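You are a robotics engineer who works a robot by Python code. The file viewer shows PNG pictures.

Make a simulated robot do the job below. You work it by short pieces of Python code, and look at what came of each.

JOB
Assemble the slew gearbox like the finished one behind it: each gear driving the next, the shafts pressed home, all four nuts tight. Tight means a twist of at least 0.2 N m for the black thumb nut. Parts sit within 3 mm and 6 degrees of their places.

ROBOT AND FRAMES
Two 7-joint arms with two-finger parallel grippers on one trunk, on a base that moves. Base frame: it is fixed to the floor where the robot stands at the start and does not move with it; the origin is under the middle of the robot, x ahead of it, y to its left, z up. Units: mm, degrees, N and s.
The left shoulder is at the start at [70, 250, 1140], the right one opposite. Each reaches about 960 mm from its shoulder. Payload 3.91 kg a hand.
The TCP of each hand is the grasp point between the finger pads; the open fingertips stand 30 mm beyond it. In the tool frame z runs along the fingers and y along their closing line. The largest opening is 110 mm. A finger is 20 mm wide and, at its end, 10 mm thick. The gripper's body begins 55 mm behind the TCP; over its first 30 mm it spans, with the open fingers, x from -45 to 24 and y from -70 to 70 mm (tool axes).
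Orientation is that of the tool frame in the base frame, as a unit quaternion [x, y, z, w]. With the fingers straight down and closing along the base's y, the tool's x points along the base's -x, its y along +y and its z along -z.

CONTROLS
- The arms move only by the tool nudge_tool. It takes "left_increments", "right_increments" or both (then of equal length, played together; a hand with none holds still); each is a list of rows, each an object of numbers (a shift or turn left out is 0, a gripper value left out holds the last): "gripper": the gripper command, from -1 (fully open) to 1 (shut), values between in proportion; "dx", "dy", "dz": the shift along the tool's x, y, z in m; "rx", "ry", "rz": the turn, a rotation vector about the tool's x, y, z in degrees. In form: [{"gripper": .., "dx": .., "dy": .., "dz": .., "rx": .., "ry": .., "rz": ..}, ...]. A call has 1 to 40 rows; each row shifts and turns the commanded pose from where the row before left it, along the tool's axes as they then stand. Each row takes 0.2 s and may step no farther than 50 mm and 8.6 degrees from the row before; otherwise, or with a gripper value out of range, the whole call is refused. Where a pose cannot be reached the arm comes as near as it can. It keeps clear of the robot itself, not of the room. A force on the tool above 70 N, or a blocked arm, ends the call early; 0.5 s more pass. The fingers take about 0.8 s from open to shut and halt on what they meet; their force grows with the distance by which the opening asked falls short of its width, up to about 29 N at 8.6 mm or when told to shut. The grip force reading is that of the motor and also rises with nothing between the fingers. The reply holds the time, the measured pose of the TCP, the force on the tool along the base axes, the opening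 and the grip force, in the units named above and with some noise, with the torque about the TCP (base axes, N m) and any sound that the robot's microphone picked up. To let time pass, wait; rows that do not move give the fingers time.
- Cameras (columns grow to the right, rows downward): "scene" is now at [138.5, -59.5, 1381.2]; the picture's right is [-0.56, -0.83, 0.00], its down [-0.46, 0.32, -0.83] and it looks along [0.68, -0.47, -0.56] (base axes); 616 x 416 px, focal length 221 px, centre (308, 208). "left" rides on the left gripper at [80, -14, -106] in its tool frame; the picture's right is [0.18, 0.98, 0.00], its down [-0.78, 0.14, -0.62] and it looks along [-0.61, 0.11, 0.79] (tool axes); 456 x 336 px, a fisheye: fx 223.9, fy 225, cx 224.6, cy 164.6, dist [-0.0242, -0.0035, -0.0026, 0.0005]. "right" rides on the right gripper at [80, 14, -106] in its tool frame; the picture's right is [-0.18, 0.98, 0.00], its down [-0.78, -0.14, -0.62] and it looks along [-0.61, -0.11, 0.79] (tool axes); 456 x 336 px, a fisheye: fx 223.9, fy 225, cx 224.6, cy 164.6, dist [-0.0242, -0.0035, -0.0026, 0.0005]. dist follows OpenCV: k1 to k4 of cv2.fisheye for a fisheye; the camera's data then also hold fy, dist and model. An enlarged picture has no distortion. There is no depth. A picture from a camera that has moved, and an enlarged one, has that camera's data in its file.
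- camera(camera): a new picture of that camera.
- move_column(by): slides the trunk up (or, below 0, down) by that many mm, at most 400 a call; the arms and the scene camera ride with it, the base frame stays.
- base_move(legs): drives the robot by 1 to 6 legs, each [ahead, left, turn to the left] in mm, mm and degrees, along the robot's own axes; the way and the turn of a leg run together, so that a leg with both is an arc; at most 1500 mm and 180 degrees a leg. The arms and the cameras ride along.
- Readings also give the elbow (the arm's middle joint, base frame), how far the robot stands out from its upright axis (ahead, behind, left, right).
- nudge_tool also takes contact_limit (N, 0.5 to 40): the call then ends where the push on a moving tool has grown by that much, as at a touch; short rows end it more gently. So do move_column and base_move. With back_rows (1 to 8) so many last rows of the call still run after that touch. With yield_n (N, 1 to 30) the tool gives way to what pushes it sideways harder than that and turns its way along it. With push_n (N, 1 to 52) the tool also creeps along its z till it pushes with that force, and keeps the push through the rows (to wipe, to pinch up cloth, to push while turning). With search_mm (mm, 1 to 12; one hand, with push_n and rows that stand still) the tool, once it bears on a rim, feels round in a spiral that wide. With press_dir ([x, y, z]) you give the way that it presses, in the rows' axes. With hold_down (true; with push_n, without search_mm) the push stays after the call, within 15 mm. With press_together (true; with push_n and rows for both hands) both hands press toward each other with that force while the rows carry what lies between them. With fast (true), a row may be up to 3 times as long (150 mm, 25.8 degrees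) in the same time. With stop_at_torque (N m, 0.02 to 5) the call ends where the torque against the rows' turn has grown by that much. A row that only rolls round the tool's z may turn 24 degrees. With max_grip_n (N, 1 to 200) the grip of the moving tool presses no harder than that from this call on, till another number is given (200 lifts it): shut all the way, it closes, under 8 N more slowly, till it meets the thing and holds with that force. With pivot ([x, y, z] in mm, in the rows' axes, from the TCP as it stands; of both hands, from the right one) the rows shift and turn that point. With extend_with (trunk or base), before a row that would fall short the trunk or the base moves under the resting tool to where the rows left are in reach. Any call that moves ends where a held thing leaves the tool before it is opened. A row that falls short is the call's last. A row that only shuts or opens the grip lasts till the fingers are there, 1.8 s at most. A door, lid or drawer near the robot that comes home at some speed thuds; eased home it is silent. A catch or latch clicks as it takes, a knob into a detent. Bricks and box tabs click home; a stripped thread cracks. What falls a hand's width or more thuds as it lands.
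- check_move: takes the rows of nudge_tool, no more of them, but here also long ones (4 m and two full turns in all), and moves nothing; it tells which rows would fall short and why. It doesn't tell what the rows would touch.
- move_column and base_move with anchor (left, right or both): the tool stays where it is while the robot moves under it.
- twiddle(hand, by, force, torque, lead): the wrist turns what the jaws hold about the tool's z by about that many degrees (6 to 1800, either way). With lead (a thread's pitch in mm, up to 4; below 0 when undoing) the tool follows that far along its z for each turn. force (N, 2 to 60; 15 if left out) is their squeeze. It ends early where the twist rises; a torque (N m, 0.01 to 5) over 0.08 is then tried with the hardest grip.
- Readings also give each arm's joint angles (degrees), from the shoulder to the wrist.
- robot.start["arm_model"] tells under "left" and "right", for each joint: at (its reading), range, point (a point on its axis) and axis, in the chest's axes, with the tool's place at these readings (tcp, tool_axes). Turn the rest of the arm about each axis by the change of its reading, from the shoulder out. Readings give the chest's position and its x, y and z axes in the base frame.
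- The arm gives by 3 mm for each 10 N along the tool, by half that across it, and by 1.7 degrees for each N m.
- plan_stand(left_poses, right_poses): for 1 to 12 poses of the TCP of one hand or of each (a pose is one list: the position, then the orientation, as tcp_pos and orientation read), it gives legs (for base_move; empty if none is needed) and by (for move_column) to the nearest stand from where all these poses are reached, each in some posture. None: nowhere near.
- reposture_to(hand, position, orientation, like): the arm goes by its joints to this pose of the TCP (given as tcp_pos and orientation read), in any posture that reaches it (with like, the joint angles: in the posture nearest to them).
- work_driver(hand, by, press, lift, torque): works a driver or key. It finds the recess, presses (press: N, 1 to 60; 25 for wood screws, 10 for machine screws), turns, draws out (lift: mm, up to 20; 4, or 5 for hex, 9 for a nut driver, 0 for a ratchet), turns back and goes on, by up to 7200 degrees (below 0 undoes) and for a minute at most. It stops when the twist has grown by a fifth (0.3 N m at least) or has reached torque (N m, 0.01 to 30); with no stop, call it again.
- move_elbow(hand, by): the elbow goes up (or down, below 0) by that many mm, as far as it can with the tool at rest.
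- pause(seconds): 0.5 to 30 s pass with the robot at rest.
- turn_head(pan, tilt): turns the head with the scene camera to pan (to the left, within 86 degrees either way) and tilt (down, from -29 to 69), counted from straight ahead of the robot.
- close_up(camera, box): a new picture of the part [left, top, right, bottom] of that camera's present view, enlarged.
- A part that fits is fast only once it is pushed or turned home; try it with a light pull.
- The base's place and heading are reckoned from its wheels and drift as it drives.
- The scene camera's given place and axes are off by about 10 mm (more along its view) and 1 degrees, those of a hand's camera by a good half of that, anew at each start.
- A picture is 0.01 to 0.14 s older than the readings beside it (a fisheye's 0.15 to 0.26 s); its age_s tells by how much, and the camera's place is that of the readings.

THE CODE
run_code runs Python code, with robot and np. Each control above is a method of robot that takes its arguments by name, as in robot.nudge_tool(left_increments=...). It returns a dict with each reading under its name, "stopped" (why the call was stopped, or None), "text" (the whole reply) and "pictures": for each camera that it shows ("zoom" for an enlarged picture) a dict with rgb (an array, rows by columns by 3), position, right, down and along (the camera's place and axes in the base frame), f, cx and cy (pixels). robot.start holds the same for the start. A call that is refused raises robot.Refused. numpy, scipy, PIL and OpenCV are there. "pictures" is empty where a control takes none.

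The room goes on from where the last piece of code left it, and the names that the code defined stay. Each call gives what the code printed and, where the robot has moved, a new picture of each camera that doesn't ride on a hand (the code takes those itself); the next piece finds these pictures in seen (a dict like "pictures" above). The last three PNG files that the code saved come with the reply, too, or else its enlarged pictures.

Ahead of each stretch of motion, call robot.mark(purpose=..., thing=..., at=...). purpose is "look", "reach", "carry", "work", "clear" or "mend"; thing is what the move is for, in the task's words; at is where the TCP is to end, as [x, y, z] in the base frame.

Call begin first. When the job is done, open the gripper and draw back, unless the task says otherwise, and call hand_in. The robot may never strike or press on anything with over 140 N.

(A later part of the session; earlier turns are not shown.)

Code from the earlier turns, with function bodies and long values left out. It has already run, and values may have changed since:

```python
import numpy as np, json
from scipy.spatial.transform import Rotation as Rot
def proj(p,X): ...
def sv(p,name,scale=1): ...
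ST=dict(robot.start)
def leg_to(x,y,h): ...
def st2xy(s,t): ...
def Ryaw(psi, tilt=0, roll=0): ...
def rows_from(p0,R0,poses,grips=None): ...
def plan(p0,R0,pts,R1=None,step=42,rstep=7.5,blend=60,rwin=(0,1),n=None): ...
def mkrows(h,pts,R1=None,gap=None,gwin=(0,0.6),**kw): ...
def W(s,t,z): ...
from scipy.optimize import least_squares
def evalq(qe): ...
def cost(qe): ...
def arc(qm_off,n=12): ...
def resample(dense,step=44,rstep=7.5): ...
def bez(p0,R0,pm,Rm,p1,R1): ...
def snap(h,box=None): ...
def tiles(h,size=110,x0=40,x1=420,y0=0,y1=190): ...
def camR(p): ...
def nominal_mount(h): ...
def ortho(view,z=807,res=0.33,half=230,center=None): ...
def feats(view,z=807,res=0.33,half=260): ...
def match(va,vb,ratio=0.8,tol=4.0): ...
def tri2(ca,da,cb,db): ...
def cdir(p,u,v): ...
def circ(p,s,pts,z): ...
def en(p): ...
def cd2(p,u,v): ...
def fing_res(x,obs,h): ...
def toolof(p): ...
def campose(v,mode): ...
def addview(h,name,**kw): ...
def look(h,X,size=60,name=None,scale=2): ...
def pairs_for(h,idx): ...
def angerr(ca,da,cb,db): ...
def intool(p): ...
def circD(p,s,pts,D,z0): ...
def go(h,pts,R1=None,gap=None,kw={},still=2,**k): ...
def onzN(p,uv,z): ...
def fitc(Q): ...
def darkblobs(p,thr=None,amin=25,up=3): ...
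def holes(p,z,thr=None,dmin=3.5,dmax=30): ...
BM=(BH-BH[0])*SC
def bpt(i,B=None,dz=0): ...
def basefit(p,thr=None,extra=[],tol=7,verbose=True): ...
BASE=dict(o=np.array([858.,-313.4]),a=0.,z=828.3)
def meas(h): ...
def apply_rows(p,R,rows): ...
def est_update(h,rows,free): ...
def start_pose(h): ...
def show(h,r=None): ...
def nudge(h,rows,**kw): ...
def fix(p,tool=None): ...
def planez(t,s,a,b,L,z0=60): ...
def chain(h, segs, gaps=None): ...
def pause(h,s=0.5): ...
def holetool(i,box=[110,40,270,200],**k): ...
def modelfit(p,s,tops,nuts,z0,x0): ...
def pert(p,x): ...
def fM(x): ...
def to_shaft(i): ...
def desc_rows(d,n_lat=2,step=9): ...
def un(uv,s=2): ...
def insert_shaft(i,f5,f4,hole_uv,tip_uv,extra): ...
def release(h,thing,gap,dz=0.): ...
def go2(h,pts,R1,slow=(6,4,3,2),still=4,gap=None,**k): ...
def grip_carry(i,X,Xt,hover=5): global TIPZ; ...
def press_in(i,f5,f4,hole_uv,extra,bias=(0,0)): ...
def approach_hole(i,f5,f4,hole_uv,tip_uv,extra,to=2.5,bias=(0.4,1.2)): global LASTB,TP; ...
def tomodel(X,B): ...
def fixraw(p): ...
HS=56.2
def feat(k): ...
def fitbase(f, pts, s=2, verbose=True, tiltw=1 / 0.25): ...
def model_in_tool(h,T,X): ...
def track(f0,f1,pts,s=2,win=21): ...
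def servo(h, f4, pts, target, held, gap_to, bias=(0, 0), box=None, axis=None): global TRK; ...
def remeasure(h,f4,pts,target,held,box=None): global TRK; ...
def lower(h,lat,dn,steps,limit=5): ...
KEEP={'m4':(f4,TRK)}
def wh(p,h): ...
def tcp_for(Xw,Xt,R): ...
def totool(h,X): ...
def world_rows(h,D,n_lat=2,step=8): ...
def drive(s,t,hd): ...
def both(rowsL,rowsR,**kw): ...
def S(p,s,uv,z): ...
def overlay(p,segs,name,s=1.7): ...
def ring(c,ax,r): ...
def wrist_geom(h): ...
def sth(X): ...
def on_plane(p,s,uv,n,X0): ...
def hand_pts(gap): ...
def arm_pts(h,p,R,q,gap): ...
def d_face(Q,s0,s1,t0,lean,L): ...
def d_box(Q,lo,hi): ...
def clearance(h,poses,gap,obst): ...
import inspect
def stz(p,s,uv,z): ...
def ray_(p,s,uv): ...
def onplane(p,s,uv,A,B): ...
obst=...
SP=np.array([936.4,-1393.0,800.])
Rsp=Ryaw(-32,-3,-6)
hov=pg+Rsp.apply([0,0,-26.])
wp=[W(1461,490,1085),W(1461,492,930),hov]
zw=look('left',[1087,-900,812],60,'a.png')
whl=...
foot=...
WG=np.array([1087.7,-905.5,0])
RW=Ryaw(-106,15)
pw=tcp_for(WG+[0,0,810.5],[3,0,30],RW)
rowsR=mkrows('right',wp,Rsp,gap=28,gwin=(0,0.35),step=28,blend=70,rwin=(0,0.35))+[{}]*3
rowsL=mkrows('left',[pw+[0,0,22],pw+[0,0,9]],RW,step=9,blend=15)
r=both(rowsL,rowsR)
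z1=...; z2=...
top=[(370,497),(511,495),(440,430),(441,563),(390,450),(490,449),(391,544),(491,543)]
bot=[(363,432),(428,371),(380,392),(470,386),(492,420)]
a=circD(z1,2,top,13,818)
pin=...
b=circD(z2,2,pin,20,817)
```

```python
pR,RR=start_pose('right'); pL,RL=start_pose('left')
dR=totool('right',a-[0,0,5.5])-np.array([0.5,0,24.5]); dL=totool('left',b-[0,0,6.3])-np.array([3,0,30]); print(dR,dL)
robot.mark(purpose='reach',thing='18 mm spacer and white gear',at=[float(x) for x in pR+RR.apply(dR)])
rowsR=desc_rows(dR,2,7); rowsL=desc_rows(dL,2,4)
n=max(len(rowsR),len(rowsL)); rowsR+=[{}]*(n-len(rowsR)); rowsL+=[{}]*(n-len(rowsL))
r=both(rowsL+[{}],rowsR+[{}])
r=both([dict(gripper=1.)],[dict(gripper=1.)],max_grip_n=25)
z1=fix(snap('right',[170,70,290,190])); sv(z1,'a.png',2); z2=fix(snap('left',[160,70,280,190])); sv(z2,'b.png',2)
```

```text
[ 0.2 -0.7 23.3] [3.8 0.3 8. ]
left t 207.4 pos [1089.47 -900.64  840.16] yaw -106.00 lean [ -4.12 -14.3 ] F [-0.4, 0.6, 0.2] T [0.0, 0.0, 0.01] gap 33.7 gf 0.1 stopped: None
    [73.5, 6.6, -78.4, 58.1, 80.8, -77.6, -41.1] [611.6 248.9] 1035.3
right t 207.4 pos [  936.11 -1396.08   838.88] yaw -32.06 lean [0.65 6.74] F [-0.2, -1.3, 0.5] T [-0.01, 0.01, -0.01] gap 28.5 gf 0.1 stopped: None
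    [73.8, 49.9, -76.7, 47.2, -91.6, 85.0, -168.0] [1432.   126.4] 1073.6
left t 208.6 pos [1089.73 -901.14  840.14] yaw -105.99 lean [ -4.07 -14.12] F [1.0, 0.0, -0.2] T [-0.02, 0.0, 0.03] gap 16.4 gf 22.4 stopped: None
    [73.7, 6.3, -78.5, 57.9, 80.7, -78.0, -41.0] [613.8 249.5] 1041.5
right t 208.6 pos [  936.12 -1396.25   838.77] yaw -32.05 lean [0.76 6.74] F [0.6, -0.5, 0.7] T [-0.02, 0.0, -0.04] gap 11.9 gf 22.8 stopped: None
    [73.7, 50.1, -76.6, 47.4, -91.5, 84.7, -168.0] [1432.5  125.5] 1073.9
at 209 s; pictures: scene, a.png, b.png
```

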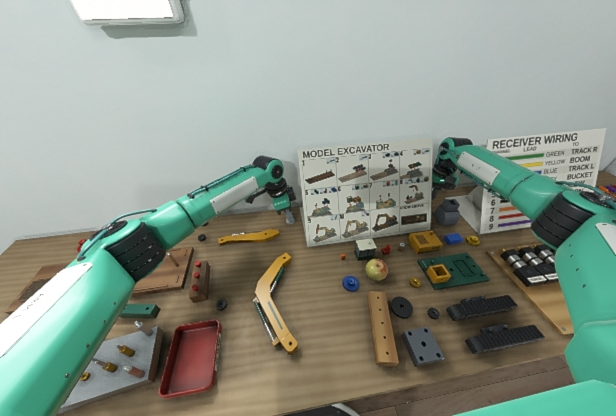

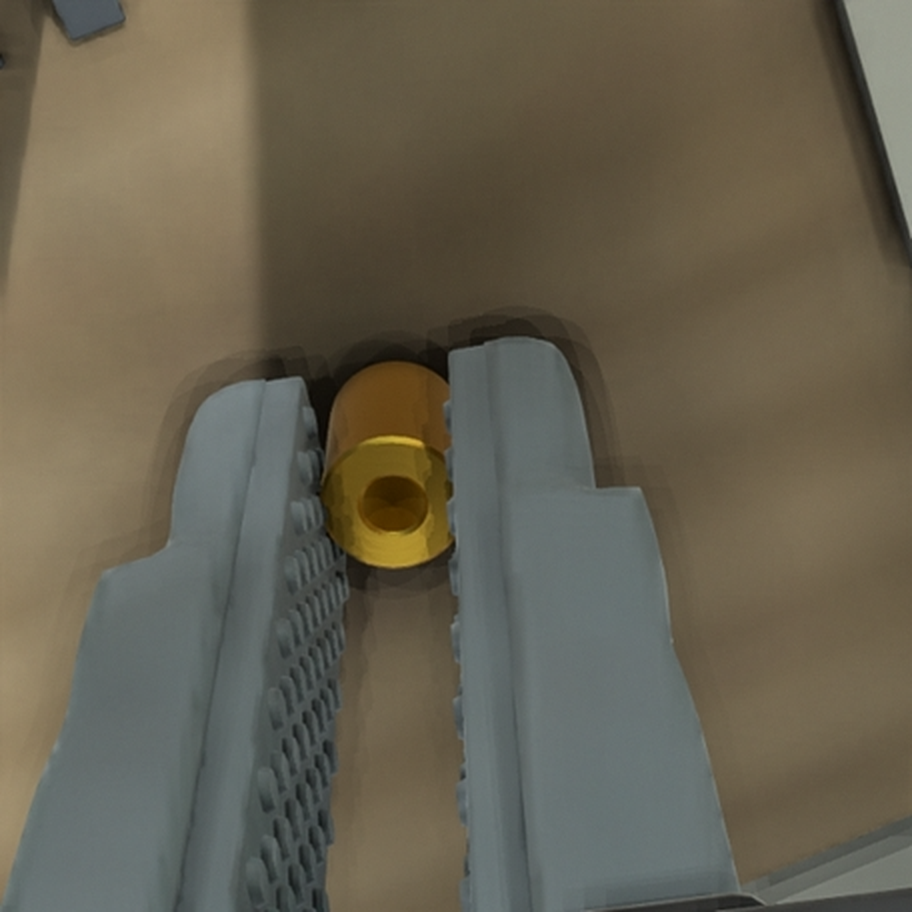

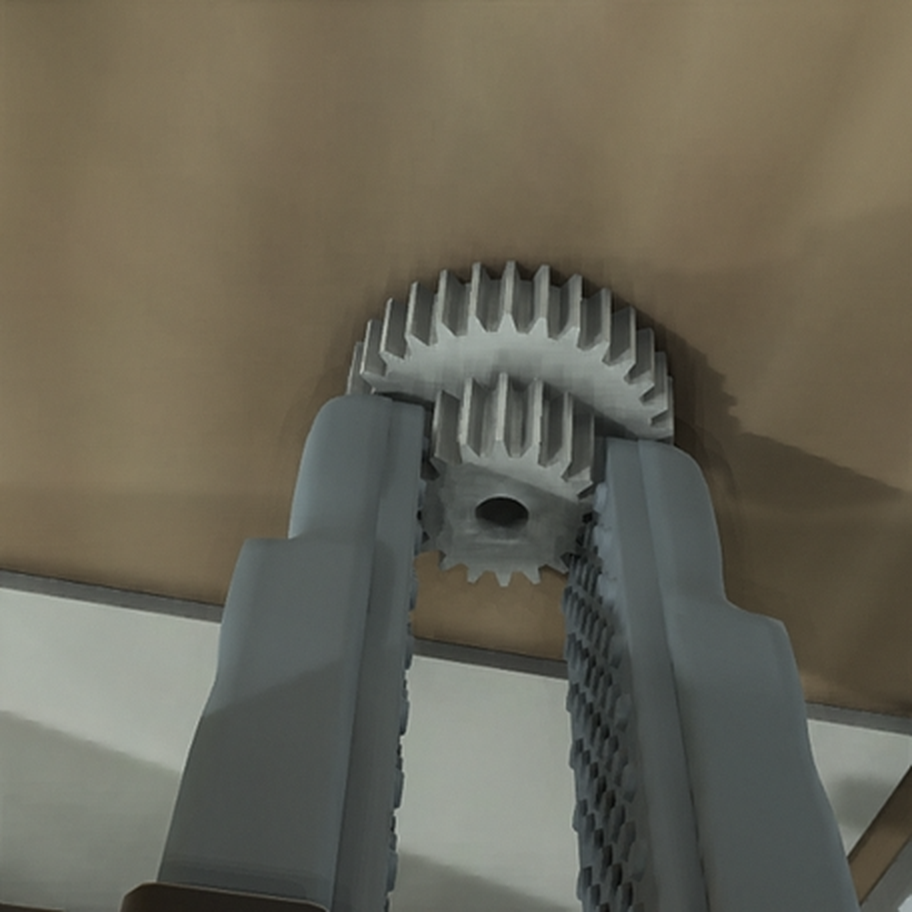

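```python
POST={'FL':np.array([-28.8,21.8]),'BR':np.array([23.3,-154.9]),'FR':np.array([-56.4,-141.4]),'BL':np.array([51.1,8.3])}
CYL={('shaft',i):(BM[i],2.5,0,56.2) for i in range(1,6)}
CYL.update({('sp',2):(BM[2],6.5,0,9),('sp',4):(BM[4],6.5,0,27),('sp',5):(BM[5],6.5,0,36),('mot',0):(BM[0],8,0,13.5)})
CYL.update({('post',k):(v,6,0,61) for k,v in POST.items()})
def finger_pts(gap):
    out=[]
    for sg in (-1,1):
        for z in np.arange(-55,30.1,2.5):
            th=10 if z>8 else 15
            for x in np.linspace(-10,10,9):
                for y in np.linspace(0,th,6): out.append([x,sg*(gap/2+y),z])
    return np.array(out)
def fclear(pm,R,gap,skip=()):
    X=R.apply(finger_pts(gap))+pm; o={}
    for k,(c,r,z0,z1) in CYL.items():
        if k in skip: continue
        d=np.hypot(np.maximum(0,np.linalg.norm(X[:,:2]-c,axis=1)-r),np.maximum(0,np.maximum(z0-X[:,2],X[:,2]-z1))).min(); o[k]=round(float(d),1)
    return sorted(o.items(),key=lambda x:x[1])[:3]
for yaw in (10,-10,-30,-50,-70,-85,-100,-115):
    R=Ryaw(yaw); print(yaw,fclear(np.r_[BM[3],37.],R,21,[('shaft',3)]))
for yaw in (-85,-100,-115,-130):
    R=Ryaw(yaw,15); print('white',yaw,fclear(np.r_[BM[1],10.]-R.apply([3,0,30]),R,27,[('shaft',1)]))
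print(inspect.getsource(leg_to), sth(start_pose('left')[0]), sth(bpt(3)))
```

```text
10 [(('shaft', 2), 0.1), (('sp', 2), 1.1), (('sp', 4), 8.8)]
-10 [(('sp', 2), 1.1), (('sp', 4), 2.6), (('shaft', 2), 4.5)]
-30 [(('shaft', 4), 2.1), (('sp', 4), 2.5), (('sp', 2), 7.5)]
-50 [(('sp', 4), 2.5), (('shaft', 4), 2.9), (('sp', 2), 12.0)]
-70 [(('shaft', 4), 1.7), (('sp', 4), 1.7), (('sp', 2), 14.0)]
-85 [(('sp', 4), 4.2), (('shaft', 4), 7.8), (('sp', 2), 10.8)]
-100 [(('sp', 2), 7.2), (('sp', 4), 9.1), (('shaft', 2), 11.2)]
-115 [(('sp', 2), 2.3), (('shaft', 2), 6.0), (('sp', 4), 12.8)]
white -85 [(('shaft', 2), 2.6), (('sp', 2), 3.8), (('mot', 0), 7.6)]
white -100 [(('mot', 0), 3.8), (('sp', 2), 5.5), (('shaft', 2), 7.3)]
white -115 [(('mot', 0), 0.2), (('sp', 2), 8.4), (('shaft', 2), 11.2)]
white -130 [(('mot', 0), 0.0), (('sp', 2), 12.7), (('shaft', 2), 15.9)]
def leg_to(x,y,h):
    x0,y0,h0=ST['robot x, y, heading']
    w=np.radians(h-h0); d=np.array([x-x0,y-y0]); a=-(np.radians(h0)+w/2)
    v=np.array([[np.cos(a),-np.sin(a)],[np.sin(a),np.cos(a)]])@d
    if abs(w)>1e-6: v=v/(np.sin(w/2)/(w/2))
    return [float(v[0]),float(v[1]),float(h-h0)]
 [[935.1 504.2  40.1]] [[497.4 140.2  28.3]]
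at 209 s; pictures: none, as the robot has not moved
```

```python
def rebase(p,R,stand):
    # pose that, held in the robot's frame, becomes (p,R) once the robot is at 'stand' (s,t,heading)
    x0,y0,h0=ST['robot x, y, heading']; b=np.r_[st2xy(stand[0],stand[1]),0]; Q=Rot.from_euler('z',h0-stand[2],degrees=True)
    return Q.apply(np.array(p,float)-b)+[x0,y0,0],Q*R
A=(650,-365,-5)
pr,Rr=rebase(bpt(3,dz=165)+[0,-15,0],Ryaw(-97),A); pl,Rl=rebase(W(190,130,1010),Ryaw(-100,15),A)
print(sth(pr),sth(pl))
wpR=[W(1460,492,900),W(1461,490,1075),W(1440,330,1090),W(1150,290,1040),pr]
p0,R0=start_pose('right'); psR=plan(p0,R0,wpR,Rr,step=42,blend=70,rwin=(0.42,1)); print(len(psR))
for i in range(0,len(psR),2):
    print(i,np.round(sth(psR[i][0])[0]),end=' '); clearance('right',[psR[i]],13,obst)
p0,R0=start_pose('left'); wpL=[p0+[0,8,70],W(820,450,990),pl]
rowsL=mkrows('left',wpL,Rl,n=len(psR),rwin=(0.2,1)); rowsR=rows_from(*start_pose('right'),psR)
print(robot.check_move(left_increments=rowsL,right_increments=rowsR)['text'])
```

```text
[[849.3 316.7 193.3]] [[530.6 363.  210. ]]
25
0 [1455.  492.   53.] q end [  75.    49.3  -76.7   45.7  -91.6   86.1 -168.7] err 0.0 [(('hand', 'exc31'), 16, 0), (('hand', 'bucket'), 24, 0), (('cam', 'exc31'), 26, 0), (('cam', 'exc24'), 20, 0), (('wrist', 'exc31'), 29, 0), (('wrist', 'exc24'), 29, 0), (('wrist', 'rec'), 19, 0), (('fore', 'rec'), 29, 0)]
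2 [1460.  492.  122.] q end [  80.7   50.8  -76.2   47.7  -92.1   92.4 -167.6] err 0.0 [(('hand', 'exc31'), 10, 0), (('hand', 'exc24'), 18, 0), (('hand', 'rec'), 26, 0), (('wrist', 'exc24'), 35, 0), (('wrist', 'rec'), 22, 0)]
4 [1461.  491.  205.] q end [  88.1   50.8  -75.8   47.6  -92.8  100.  -166.9] err 0.0 [(('hand', 'exc31'), 24, 0), (('hand', 'exc24'), 11, 0), (('hand', 'rec'), 22, 0)]
6 [1457.  453.  274.] q end [  92.4   56.4  -73.7   57.8  -91.8  107.1 -161.4] err 0.0 []
8 [1443.  372.  285.] q end [  89.6   68.4  -69.8   78.8  -87.   109.2 -151.8] err 0.0 []
10 [1381.  322.  280.] q end [  87.4   73.6  -68.6   95.8  -82.   107.2 -137.5] err 0.0 []
12 [1300.  311.  266.] q end [  87.2   70.7  -70.   106.2  -81.   103.6 -113.3] err 0.0 []
14 [1219.  300.  252.] q end [ 87.7  64.8 -72.3 113.7 -81.6 100.9 -89.1] err 0.0 []
16 [1137.  294.  238.] q end [ 88.5  55.7 -75.1 117.2 -83.2  98.9 -65.6] err 0.0 []
18 [1054.  299.  225.] q end [ 88.8  44.  -77.7 115.7 -85.6  98.  -44.5] err 0.0 []
20 [972. 306. 212.] q end [ 88.2  31.6 -79.2 110.6 -88.3  98.1 -26.2] err 0.0 []
22 [890. 313. 200.] q end [ 86.5  19.1 -79.5 102.5 -91.4  99.3 -10.9] err 0.0 []
24 [849. 317. 193.] q end [ 85.4  12.9 -79.2  97.5 -93.3 100.2  -4.4] err 0.0 []
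every row is in reach
at 209 s; pictures: scene
```

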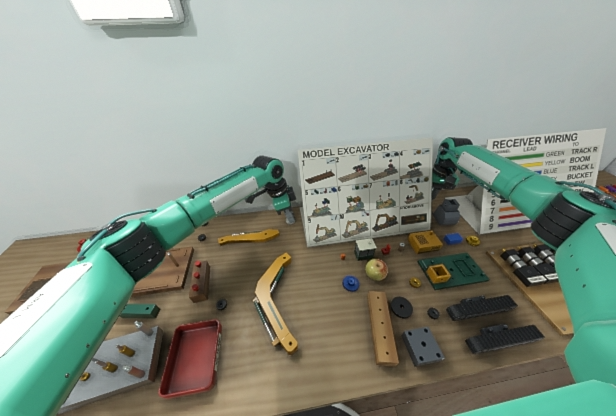

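```python
robot.mark(purpose='carry',thing='18 mm spacer and white gear',at=[float(x) for x in bpt(3,dz=165)])
rowsR=mkrows('right',wpR,Rr,n=31,blend=70,rwin=(0.42,1)); rowsL=mkrows('left',wpL,Rl,n=27,rwin=(0.2,1))
r=both(rowsL,rowsR)
if r and r['stopped'] is None:
    drive(*A)
    print(start_pose('left')[0],start_pose('right')[0],ST['left_finger_gap'],ST['right_finger_gap'])
    fr=fix(snap('right')); sv(fr,'a.png',2)
    z1=fix(snap('right',[200,100,260,160])); sv(z1,'b.png',2); z2=fix(snap('left',[190,90,260,160])); sv(z2,'c.png',2)
```

```text
left t 215.9 pos [1064.84 -473.34 1010.4 ] yaw -110.70 lean [ -5.31 -13.89] F [-0.1, -0.6, -0.6] T [0.0, -0.03, 0.01] gap 16.4 gf 22.1 stopped: None
    [75.2, 62.8, -63.0, 100.1, 98.6, -96.7, -56.9] [290.2  57.9] 1105.7
right t 215.9 pos [ 933.7  -767.28  993.05] yaw -107.80 lean [-0.06  0.03] F [-0.6, 0.2, 0.5] T [-0.06, 0.0, 0.01] gap 11.9 gf 22.6 stopped: None
    [89.1, 13.8, -83.4, 98.2, -90.0, 96.4, -3.9] [1215.6  256.5] 1143.2
leg [-131.9  253.7   10.8]
None [330.9, -382.9, -5.5] [ 644.4 -367.8]
[ 930.8  -79.3 1010.9] [ 856.  -393.8  992.6] 16.4 11.9
at 219 s; pictures: scene, a.png, b.png, c.png
```

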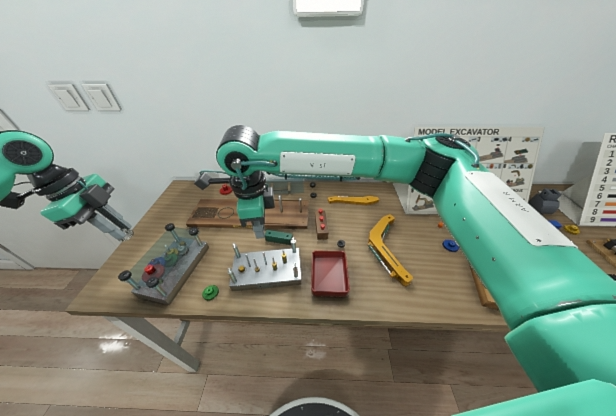

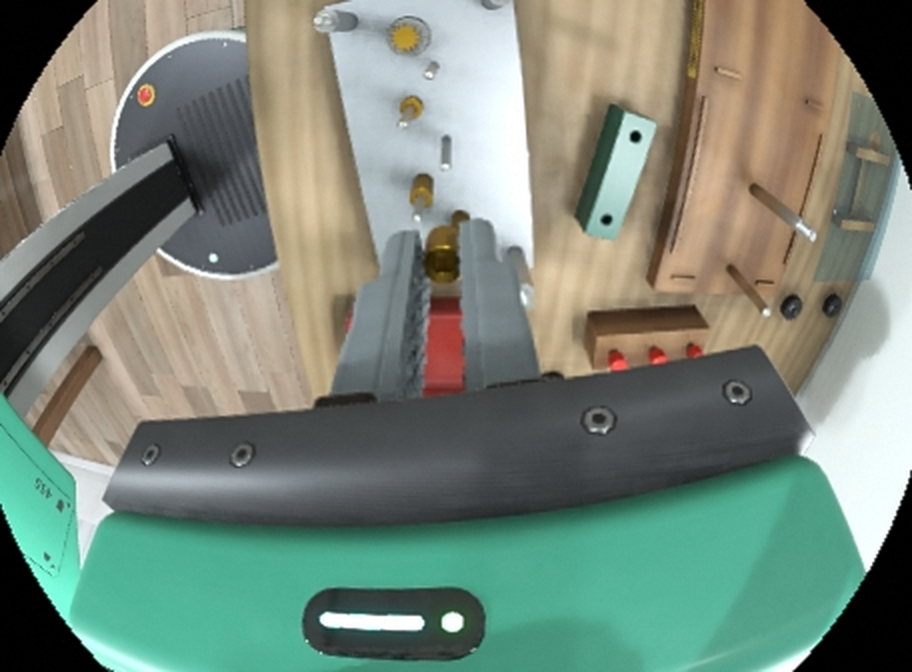

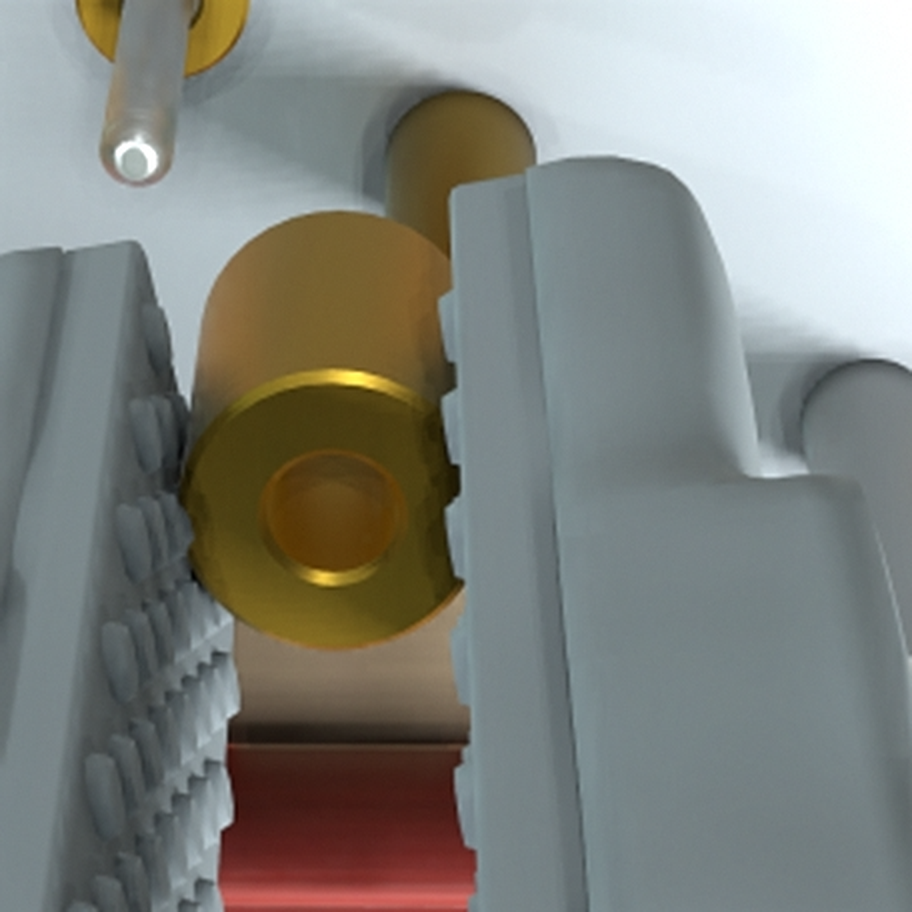

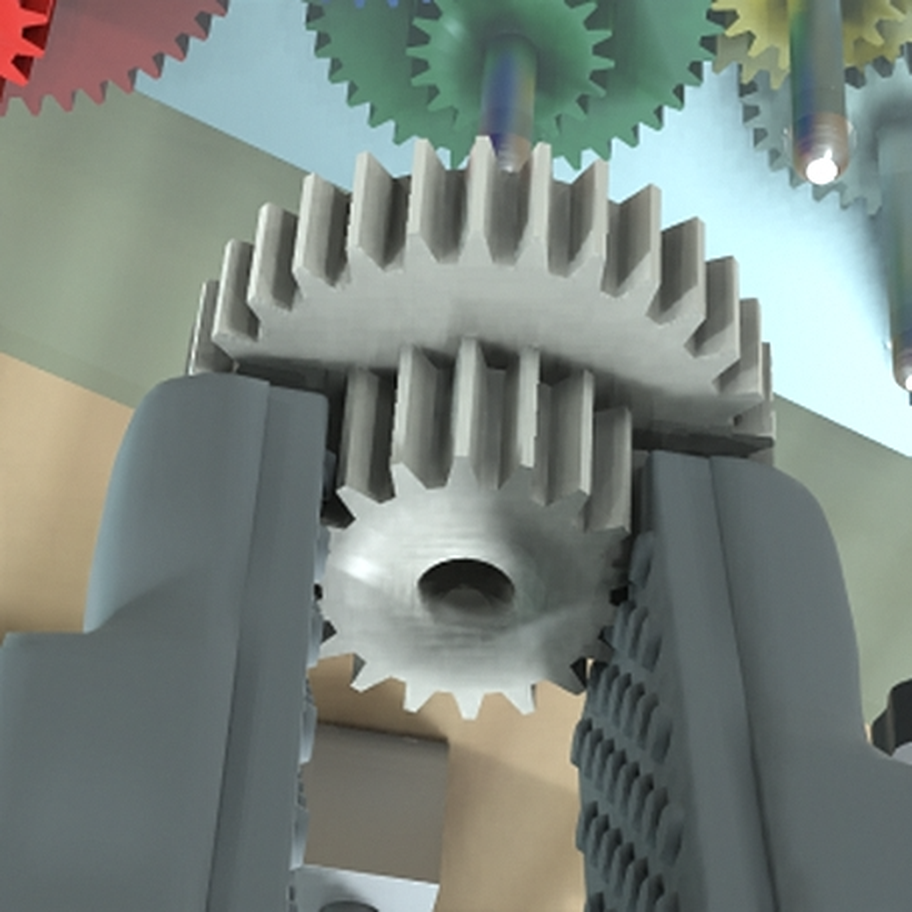

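```python
def fitcyl(pic,s,rings,c0,ax0,w_ax=0.1,w_y=None):
    # rings: [(pts,r,h)] with h = depth under the top face along ax; result in the picture's frame
    rays=[(ray_(pic,s,uv),r,h) for pts,r,h in rings for uv in pts]; ax0=np.array(ax0,float)/np.linalg.norm(ax0)
    def T(x): return x[:3],Rot.from_rotvec(np.radians([x[3],x[4],0])).apply(ax0)
    def res(x):
        c,ax=T(x); o_=[]
        for (o,d),r,h in rays:
            cc=c+ax*h; k=((cc-o)@ax)/(d@ax); o_.append((np.linalg.norm(o+k*d-cc)-r)/0.06)
        o_+=[w_ax*x[3],w_ax*x[4]]
        if w_y: o_.append((c+ax*w_y[0])[1]/w_y[1])
        return np.array(o_)
    s_=least_squares(res,np.r_[c0,0,0],loss='soft_l1',f_scale=2); c,ax=T(s_.x)
    print('top',np.round(c,2).tolist(),'axis',np.round(ax,3).tolist(),'dtilt',np.round(s_.x[3:],1),'rms mm %.3f'%(0.06*np.sqrt(np.mean(s_.fun[:len(rays)]**2))))
    return c,ax
tp=[(181,495),(200,432),(260,385),(335,368),(400,378),(440,402),(463,586),(420,626),(340,649),(265,635),(205,580)]
bt=[(206,303),(240,250),(290,220),(345,210),(400,222),(450,255)]
cS,aS=fitcyl(intool(z1),2,[(tp,6.5,0.25),(bt,6.5,17.75)],[0,0,19],[0,0,1])
cS,aS=fitcyl(intool(z1),2,[(tp,6.5,0.25),(bt,6.5,17.75)],[0,0,19],[0,0,1],w_y=(5,0.1))
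print('down at pick',Rsp.inv().apply([0,0,-1.]))
pin=[(461,457),(526,465),(584,491),(397,463),(338,487),(355,688),(410,710),(470,718),(530,713),(584,691),(629,529)]
wt=[(479,232),(537,237),(599,254),(655,281),(700,314),(734,353),(420,234),(360,248),(305,270),(256,300),(220,338),(759,396)]
wb=[(484,137),(544,143),(604,160),(657,186),(701,220),(736,259),(424,139),(365,153),(311,175),(267,204),(232,241),(205,282),(759,300)]
cW,aW=fitcyl(intool(z2),2,[(pin,10,0),(wt,17,9),(wb,17,17)],[1.5,0,24],RW.inv().apply([0,0,-1.]))
f4=fix(snap('right',[135,0,285,150])); sv(f4,'a.png',2)
print({k:np.round(proj(f4,bpt(BM[int(k[1])],dz=HS if k[0]=='t' else 0))[0]*2) for k in ['t1','t2','t3','t4','b1','b3']})
```

```text
top [0.76, 0.12, 20.13] axis [-0.076, -0.003, 0.997] dtilt [ 0.2 -4.3] rms mm 0.065
top [0.7, 0.1, 20.23] axis [-0.075, -0.003, 0.997] dtilt [ 0.2 -4.3] rms mm 0.065
down at pick [-0.1 -0.1  1. ]
top [2.73, -0.01, 23.45] axis [0.255, -0.001, 0.967] dtilt [ 0.1 -0.2] rms mm 0.094
{'t1': array([499., 286.]), 't2': array([437., 442.]), 't3': array([542., 560.]), 't4': array([478., 692.]), 'b1': array([510., 269.]), 'b3': array([544., 495.])}
at 219 s; pictures: a.png
```

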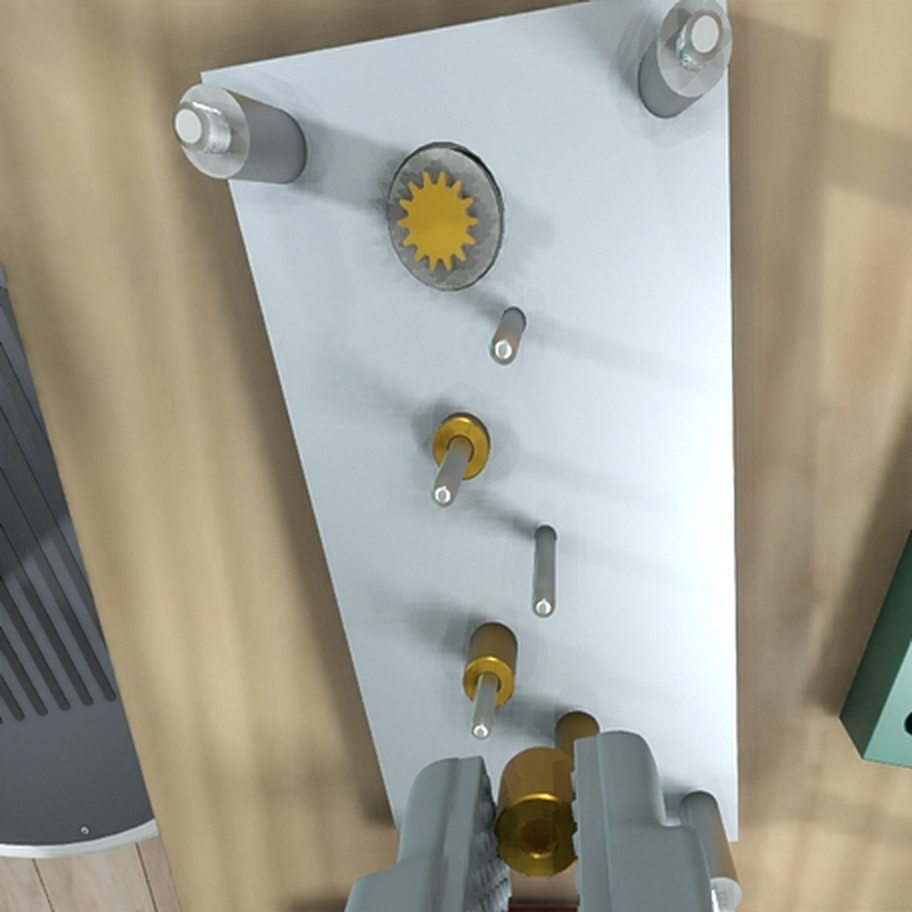

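```python
pts={'t1':(503,349),'t2':(443,494),'t3':(542,606),'t4':(481,731),'b1':(513,320),'b3':(545,537),'mot':(438,220),'cFL':(201,72)}
TRK=fitbase(f4,pts)
BASE['o']=TRK[1][:2].copy(); BASE['a']=float(TRK[0].as_rotvec()[2])
HELD=cS+18*aS; R3=Ryaw(-97,-4)
tg=TRK[0].apply(feat('t3'))+TRK[1]; p3=tcp_for(tg+[0,0,7],HELD,R3); print(tg,p3,start_pose('right')[0])
robot.mark(purpose='carry',thing='18 mm spacer',at=[float(x) for x in p3-[0,0,60]])
go2('right',[p3+[0,0,25],p3],R3,step=25,blend=20)
f4=fix(snap('right',[150,5,300,155])); sv(f4,'a.png',2)
print({k:np.round(proj(f4,TRK[0].apply(feat(k))+TRK[1])[0]*2) for k in pts})
```

```text
base [ 855.54 -322.62  826.92   -0.2    -0.29   -0.01] px res [0.5 0.6 1.1 1.1 1.8 1.  1.6 1.2]
[ 856.9 -389.6  883.5] [ 856.6 -391.6  928.6] [ 856.  -393.8  992.6]
right t 221.1 pos [ 856.96 -391.86  927.98] yaw -97.02 lean [0.5  3.92] F [0.3, 0.2, -1.7] T [-0.02, -0.02, -0.01] gap 11.9 gf 23.6 stopped: None
   innov [ 0.6 -0.6 -1.2] [-0.05, -0.12, 0.07]
   meanF [-0.05, 0.32, 0.08]
{'t1': array([384., 400.]), 't2': array([301., 593.]), 't3': array([441., 738.]), 't4': array([357., 893.]), 'b1': array([405., 363.]), 'b3': array([447., 628.]), 'mot': array([306., 232.]), 'cFL': array([-10.,  45.])}
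at 221 s; pictures: scene, a.png
```

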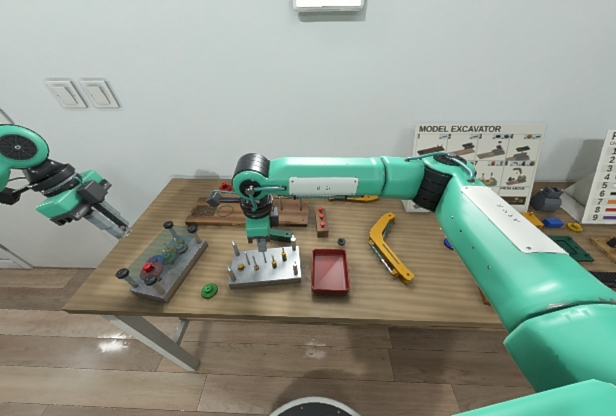

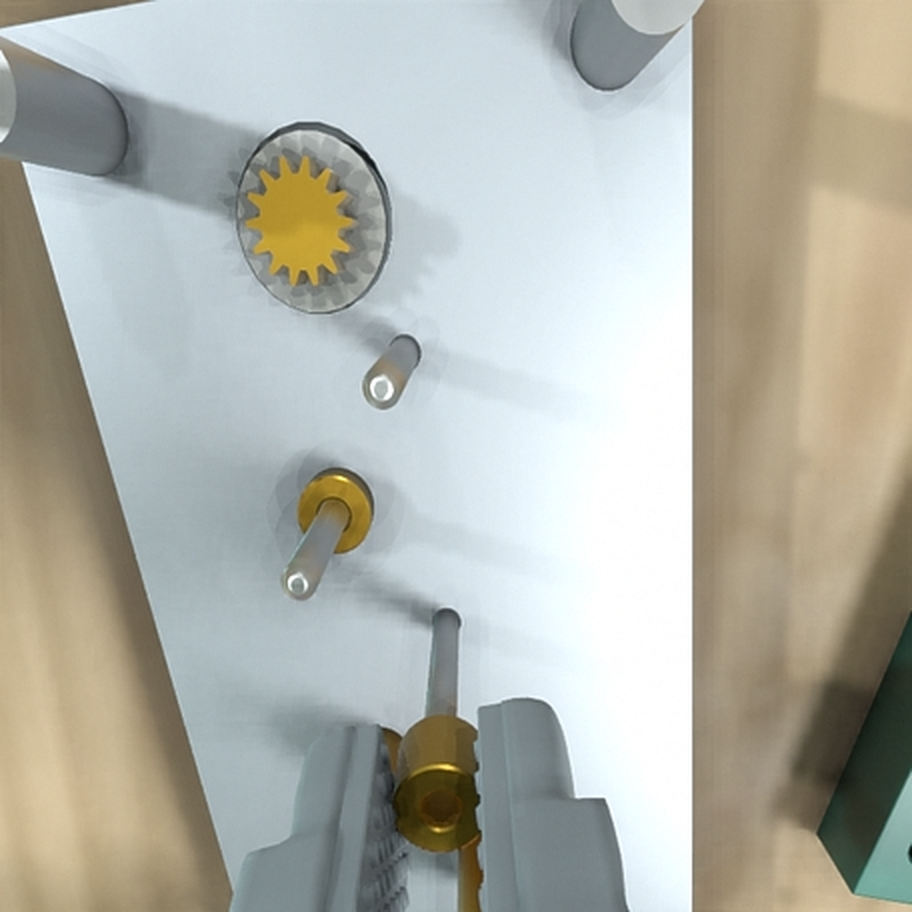

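```python
pts={'t1':(381,388),'t2':(297,583),'b1':(405,353),'b3':(446,622),'mot':(301,220)}
TRK=fitbase(f4,pts)
def offs(h,target,held):
    tg=model_in_tool(h,TRK,target); dn=start_pose(h)[1].inv().apply(TRK[0].apply([0,0,-1.])); d=tg-held; ax=d@dn; lat=d-ax*dn
    print('lateral',np.round(lat,2).tolist(),'gap %.1f'%ax,'dn',np.round(dn,3).tolist()); return lat,ax,dn
lat,ax,dn=offs('right',feat('t3'),HELD)
```

```text
base [ 855.74 -320.95  828.     -0.16   -0.18   -0.05] px res [0.5 0.9 1.5 0.4 1.3]
lateral [1.87, -0.37, 0.14] gap 5.4 dn [-0.072, 0.001, 0.997]
at 221 s; pictures: none, as the robot has not moved
```

```python
BX=[150,5,300,155]
f4,pts,lat,ax,dn=servo('right',f4,pts,feat('t3'),HELD,2.5,box=BX)
```

```text
right t 222.2 pos [ 857.15 -390.47  925.13] yaw -97.02 lean [0.51 3.9 ] F [-1.2, 0.1, -0.6] T [0.01, 0.01, -0.01] gap 11.9 gf 23.0 stopped: None
   innov [ 0.7 -1.   0.2] [-0.04, -0.07, -0.03]
   meanF [0.42, -0.34, -0.43]
base [ 855.54 -322.33  827.71   -0.23   -0.23   -0.07] px res [0.3 0.9 1.2 0.4 1. ]
tracked ['t1', 't2', 'b1', 'b3', 'mot'] lateral [-0.9 -0.5 -0.1] gap 2.8
at 222 s; pictures: scene, b.png
```

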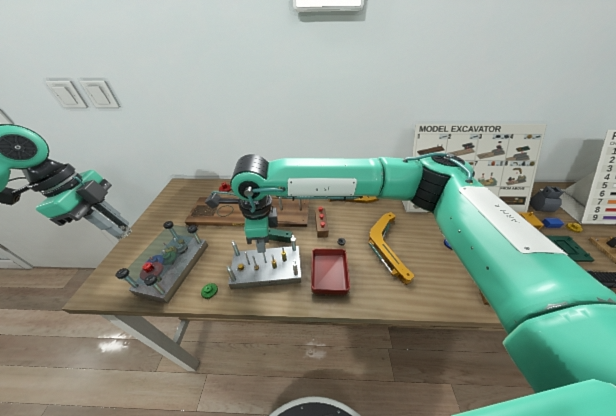

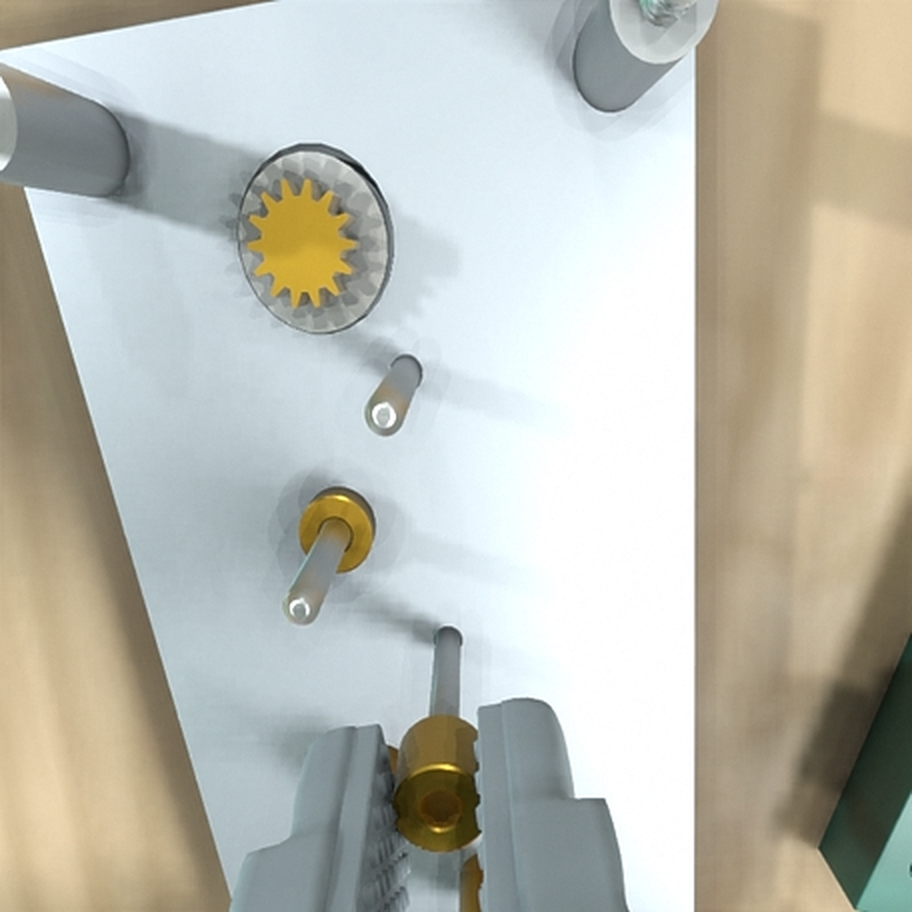

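```python
r=lower('right',lat*0.85,dn,[1,2,3,4,5,5,5,5,5,5,5,5,4,3,1],limit=7)
z1=fix(snap('right',[170,40,300,170])); sv(z1,'a.png',2)
```

```text
right t 225.5 pos [ 856.64 -390.99  867.61] yaw -97.03 lean [0.51 3.87] F [0.3, -0.9, 0.4] T [-0.06, -0.03, 0.03] gap 11.4 gf 22.9 stopped: None
   innov [-0.1  0.8  1. ] [-0.02, -0.06, 0.03]
went down 57.5 of 58.0
at 226 s; pictures: scene, a.png
```

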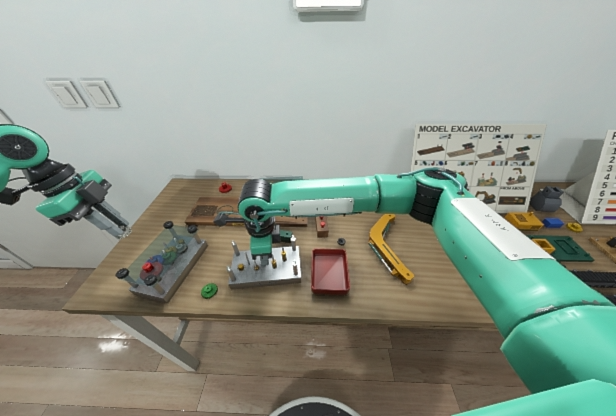

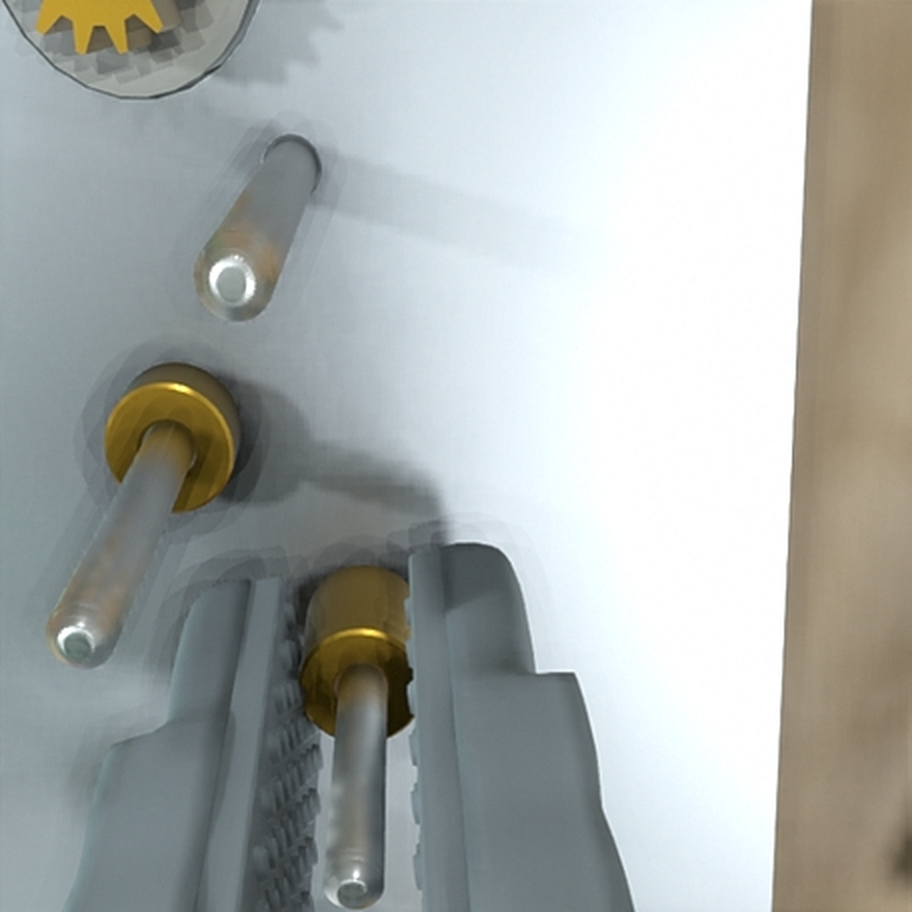

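```python
CYL[('sp',3)]=(BM[3],6.5,0,18)
B=(740,-225,0)
YG=np.array([735.8,-1388.2,0])+[-1,-3,0]
pr,Rr=rebase(YG+[0,0,985],Ryaw(-80),B); print(sth(pr))
HW=cW+17*aW; RW1=Ryaw(-99,14.8); tg=TRK[0].apply(feat('t1'))+TRK[1]; p1=tcp_for(tg+[0,0,8],HW,RW1); print(HW,p1)
release('right','18 mm spacer',20)
p0=start_pose('right')[0]
rowsR=mkrows('right',[p0+[0,0,115],W(800,110,1000),pr],Rr,gap=36,gwin=(0.3,0.8),blend=40,rwin=(0.25,1))
rowsL=mkrows('left',[p1+[0,10,50],p1+[0,0,12]],RW1,step=34,blend=40)
dnL=RW1.inv().apply([0,0,-1.]); rowsL=[{}]*6+rowsL+[dict(zip(('dx','dy','dz'),map(float,dnL*s_/1000))) for s_ in (5,4,3)]+[{}]*4
print(len(rowsR),len(rowsL))
robot.mark(purpose='carry',thing='white gear',at=[float(x) for x in p1-[0,0,64]])
r=both(rowsL,rowsR)
f4=fix(snap('left',[130,5,290,165])); sv(f4,'a.png',2)
print({k:np.round(proj(f4,TRK[0].apply(feat(k))+TRK[1])[0]*2) for k in ['t1','t2','t3','b1','mot','cFL','cBL']})
sv(fix(snap('left')),'b.png',2)
```

```text
[[1454.4   78.8  185. ]]
[ 7.1 -0.  39.9] [ 864.1 -340.4  932.4]
right t 226.1 pos [ 856.13 -391.02  867.67] yaw -97.02 lean [0.52 3.9 ] F [0.5, 0.3, 0.5] T [0.01, 0.0, 0.01] gap 19.3 gf 0.1 stopped: None
   innov [-1.  -0.1  0.1] [-0.02, 0.08, -0.01]
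   meanF [0.46, -0.41, -0.14]
27 24
left t 232.6 pos [ 863.55 -340.71  932.76] yaw -99.07 lean [ -2.4  -14.48] F [-0.2, -0.9, 0.4] T [0.0, -0.04, 0.02] gap 16.4 gf 21.7 stopped: None
    [72.6, 37.5, -71.9, 110.9, 85.6, -87.8, -23.4] [107.7 -76.9] 1049.2
right t 232.6 pos [  539.42 -1287.17   983.77] yaw -85.62 lean [-0.03  0.12] F [-0.4, -0.1, 0.0] T [0.01, -0.01, -0.03] gap 35.9 gf 0.0 stopped: None
    [80.4, 103.0, -78.1, 66.5, -88.9, 93.3, -135.7] [1277.9 -246.9] 1156.0
{'t1': array([564., 678.]), 't2': array([462., 754.]), 't3': array([528., 847.]), 'b1': array([576., 506.]), 'mot': array([534., 433.]), 'cFL': array([304., 160.]), 'cBL': array([906., 304.])}
at 233 s; pictures: scene, a.png, b.png
```

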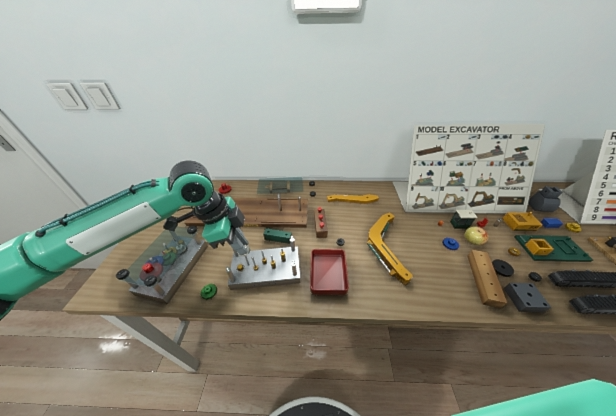

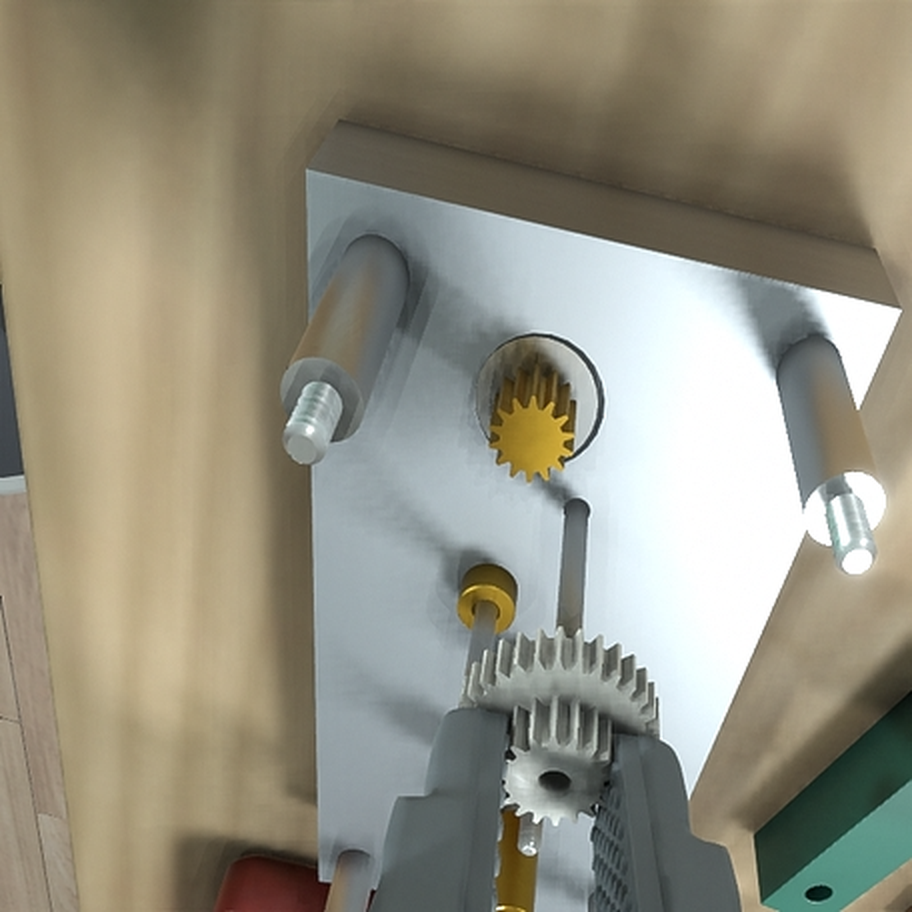

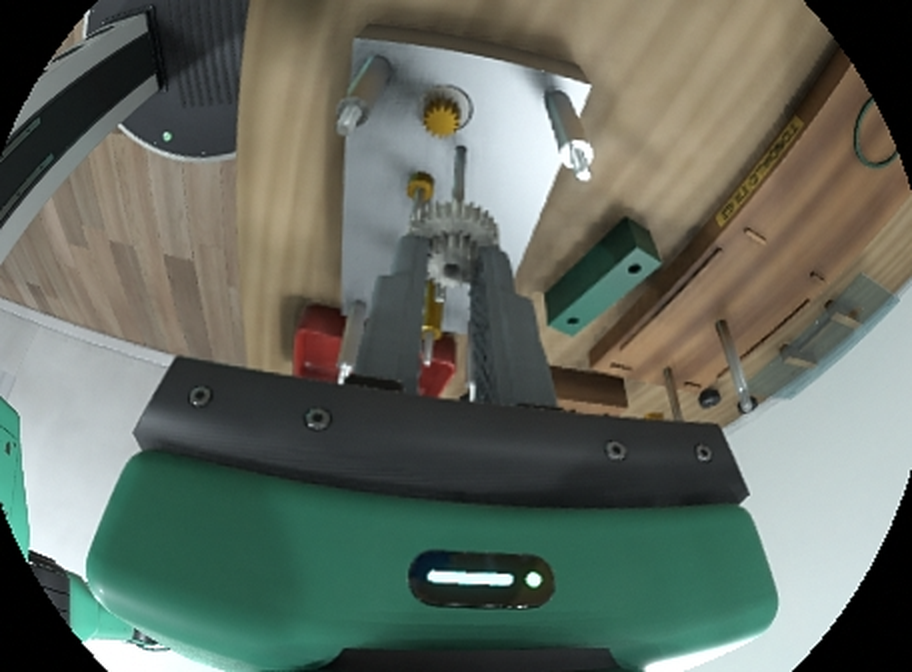

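```python
pts={'cFL':(307,169),'cBL':(903,309),'mot':(532,439),'b1':(576,511),'t3':(529,849)}
TRK=fitbase(f4,pts)
lat,ax,dn=offs('left',feat('t1'),HW)
def tomodel(X,T=None): T=T or TRK; return T[0].inv().apply(np.array(X)-T[1])
def onmodel(pic,s,uv,h,T=None):
    T=T or TRK; o,d=ray_(pic,s,uv); o=tomodel(o,T); d=T[0].inv().apply(d); return o+d*(h-o[2])/d[2]
for h_ in (58,60,62): print(h_,onmodel(f4,2,(302,443),h_),onmodel(f4,2,(855,560),h_))
KEEP['w1']=(f4,TRK)
zm=look('left',TRK[0].apply(feat('mot'))+TRK[1],40,'a.png')
zg=fix(snap('left',[190,90,260,160])); sv(zg,'b.png',2)
```

```text
base [ 855.41 -323.67  826.86   -0.07   -0.1    -0.05] px res [1.4 0.7 2.2 0.5 0.2]
lateral [-1.01, 0.71, 0.27] gap 9.3 dn [0.255, 0.003, 0.967]
58 [-30.2  20.   58. ] [51.7  5.5 58. ]
60 [-29.5  21.   60. ] [51.1  6.7 60. ]
62 [-28.9  22.1  62. ] [50.5  8.  62. ]
at 233 s; pictures: a.png, b.png
```

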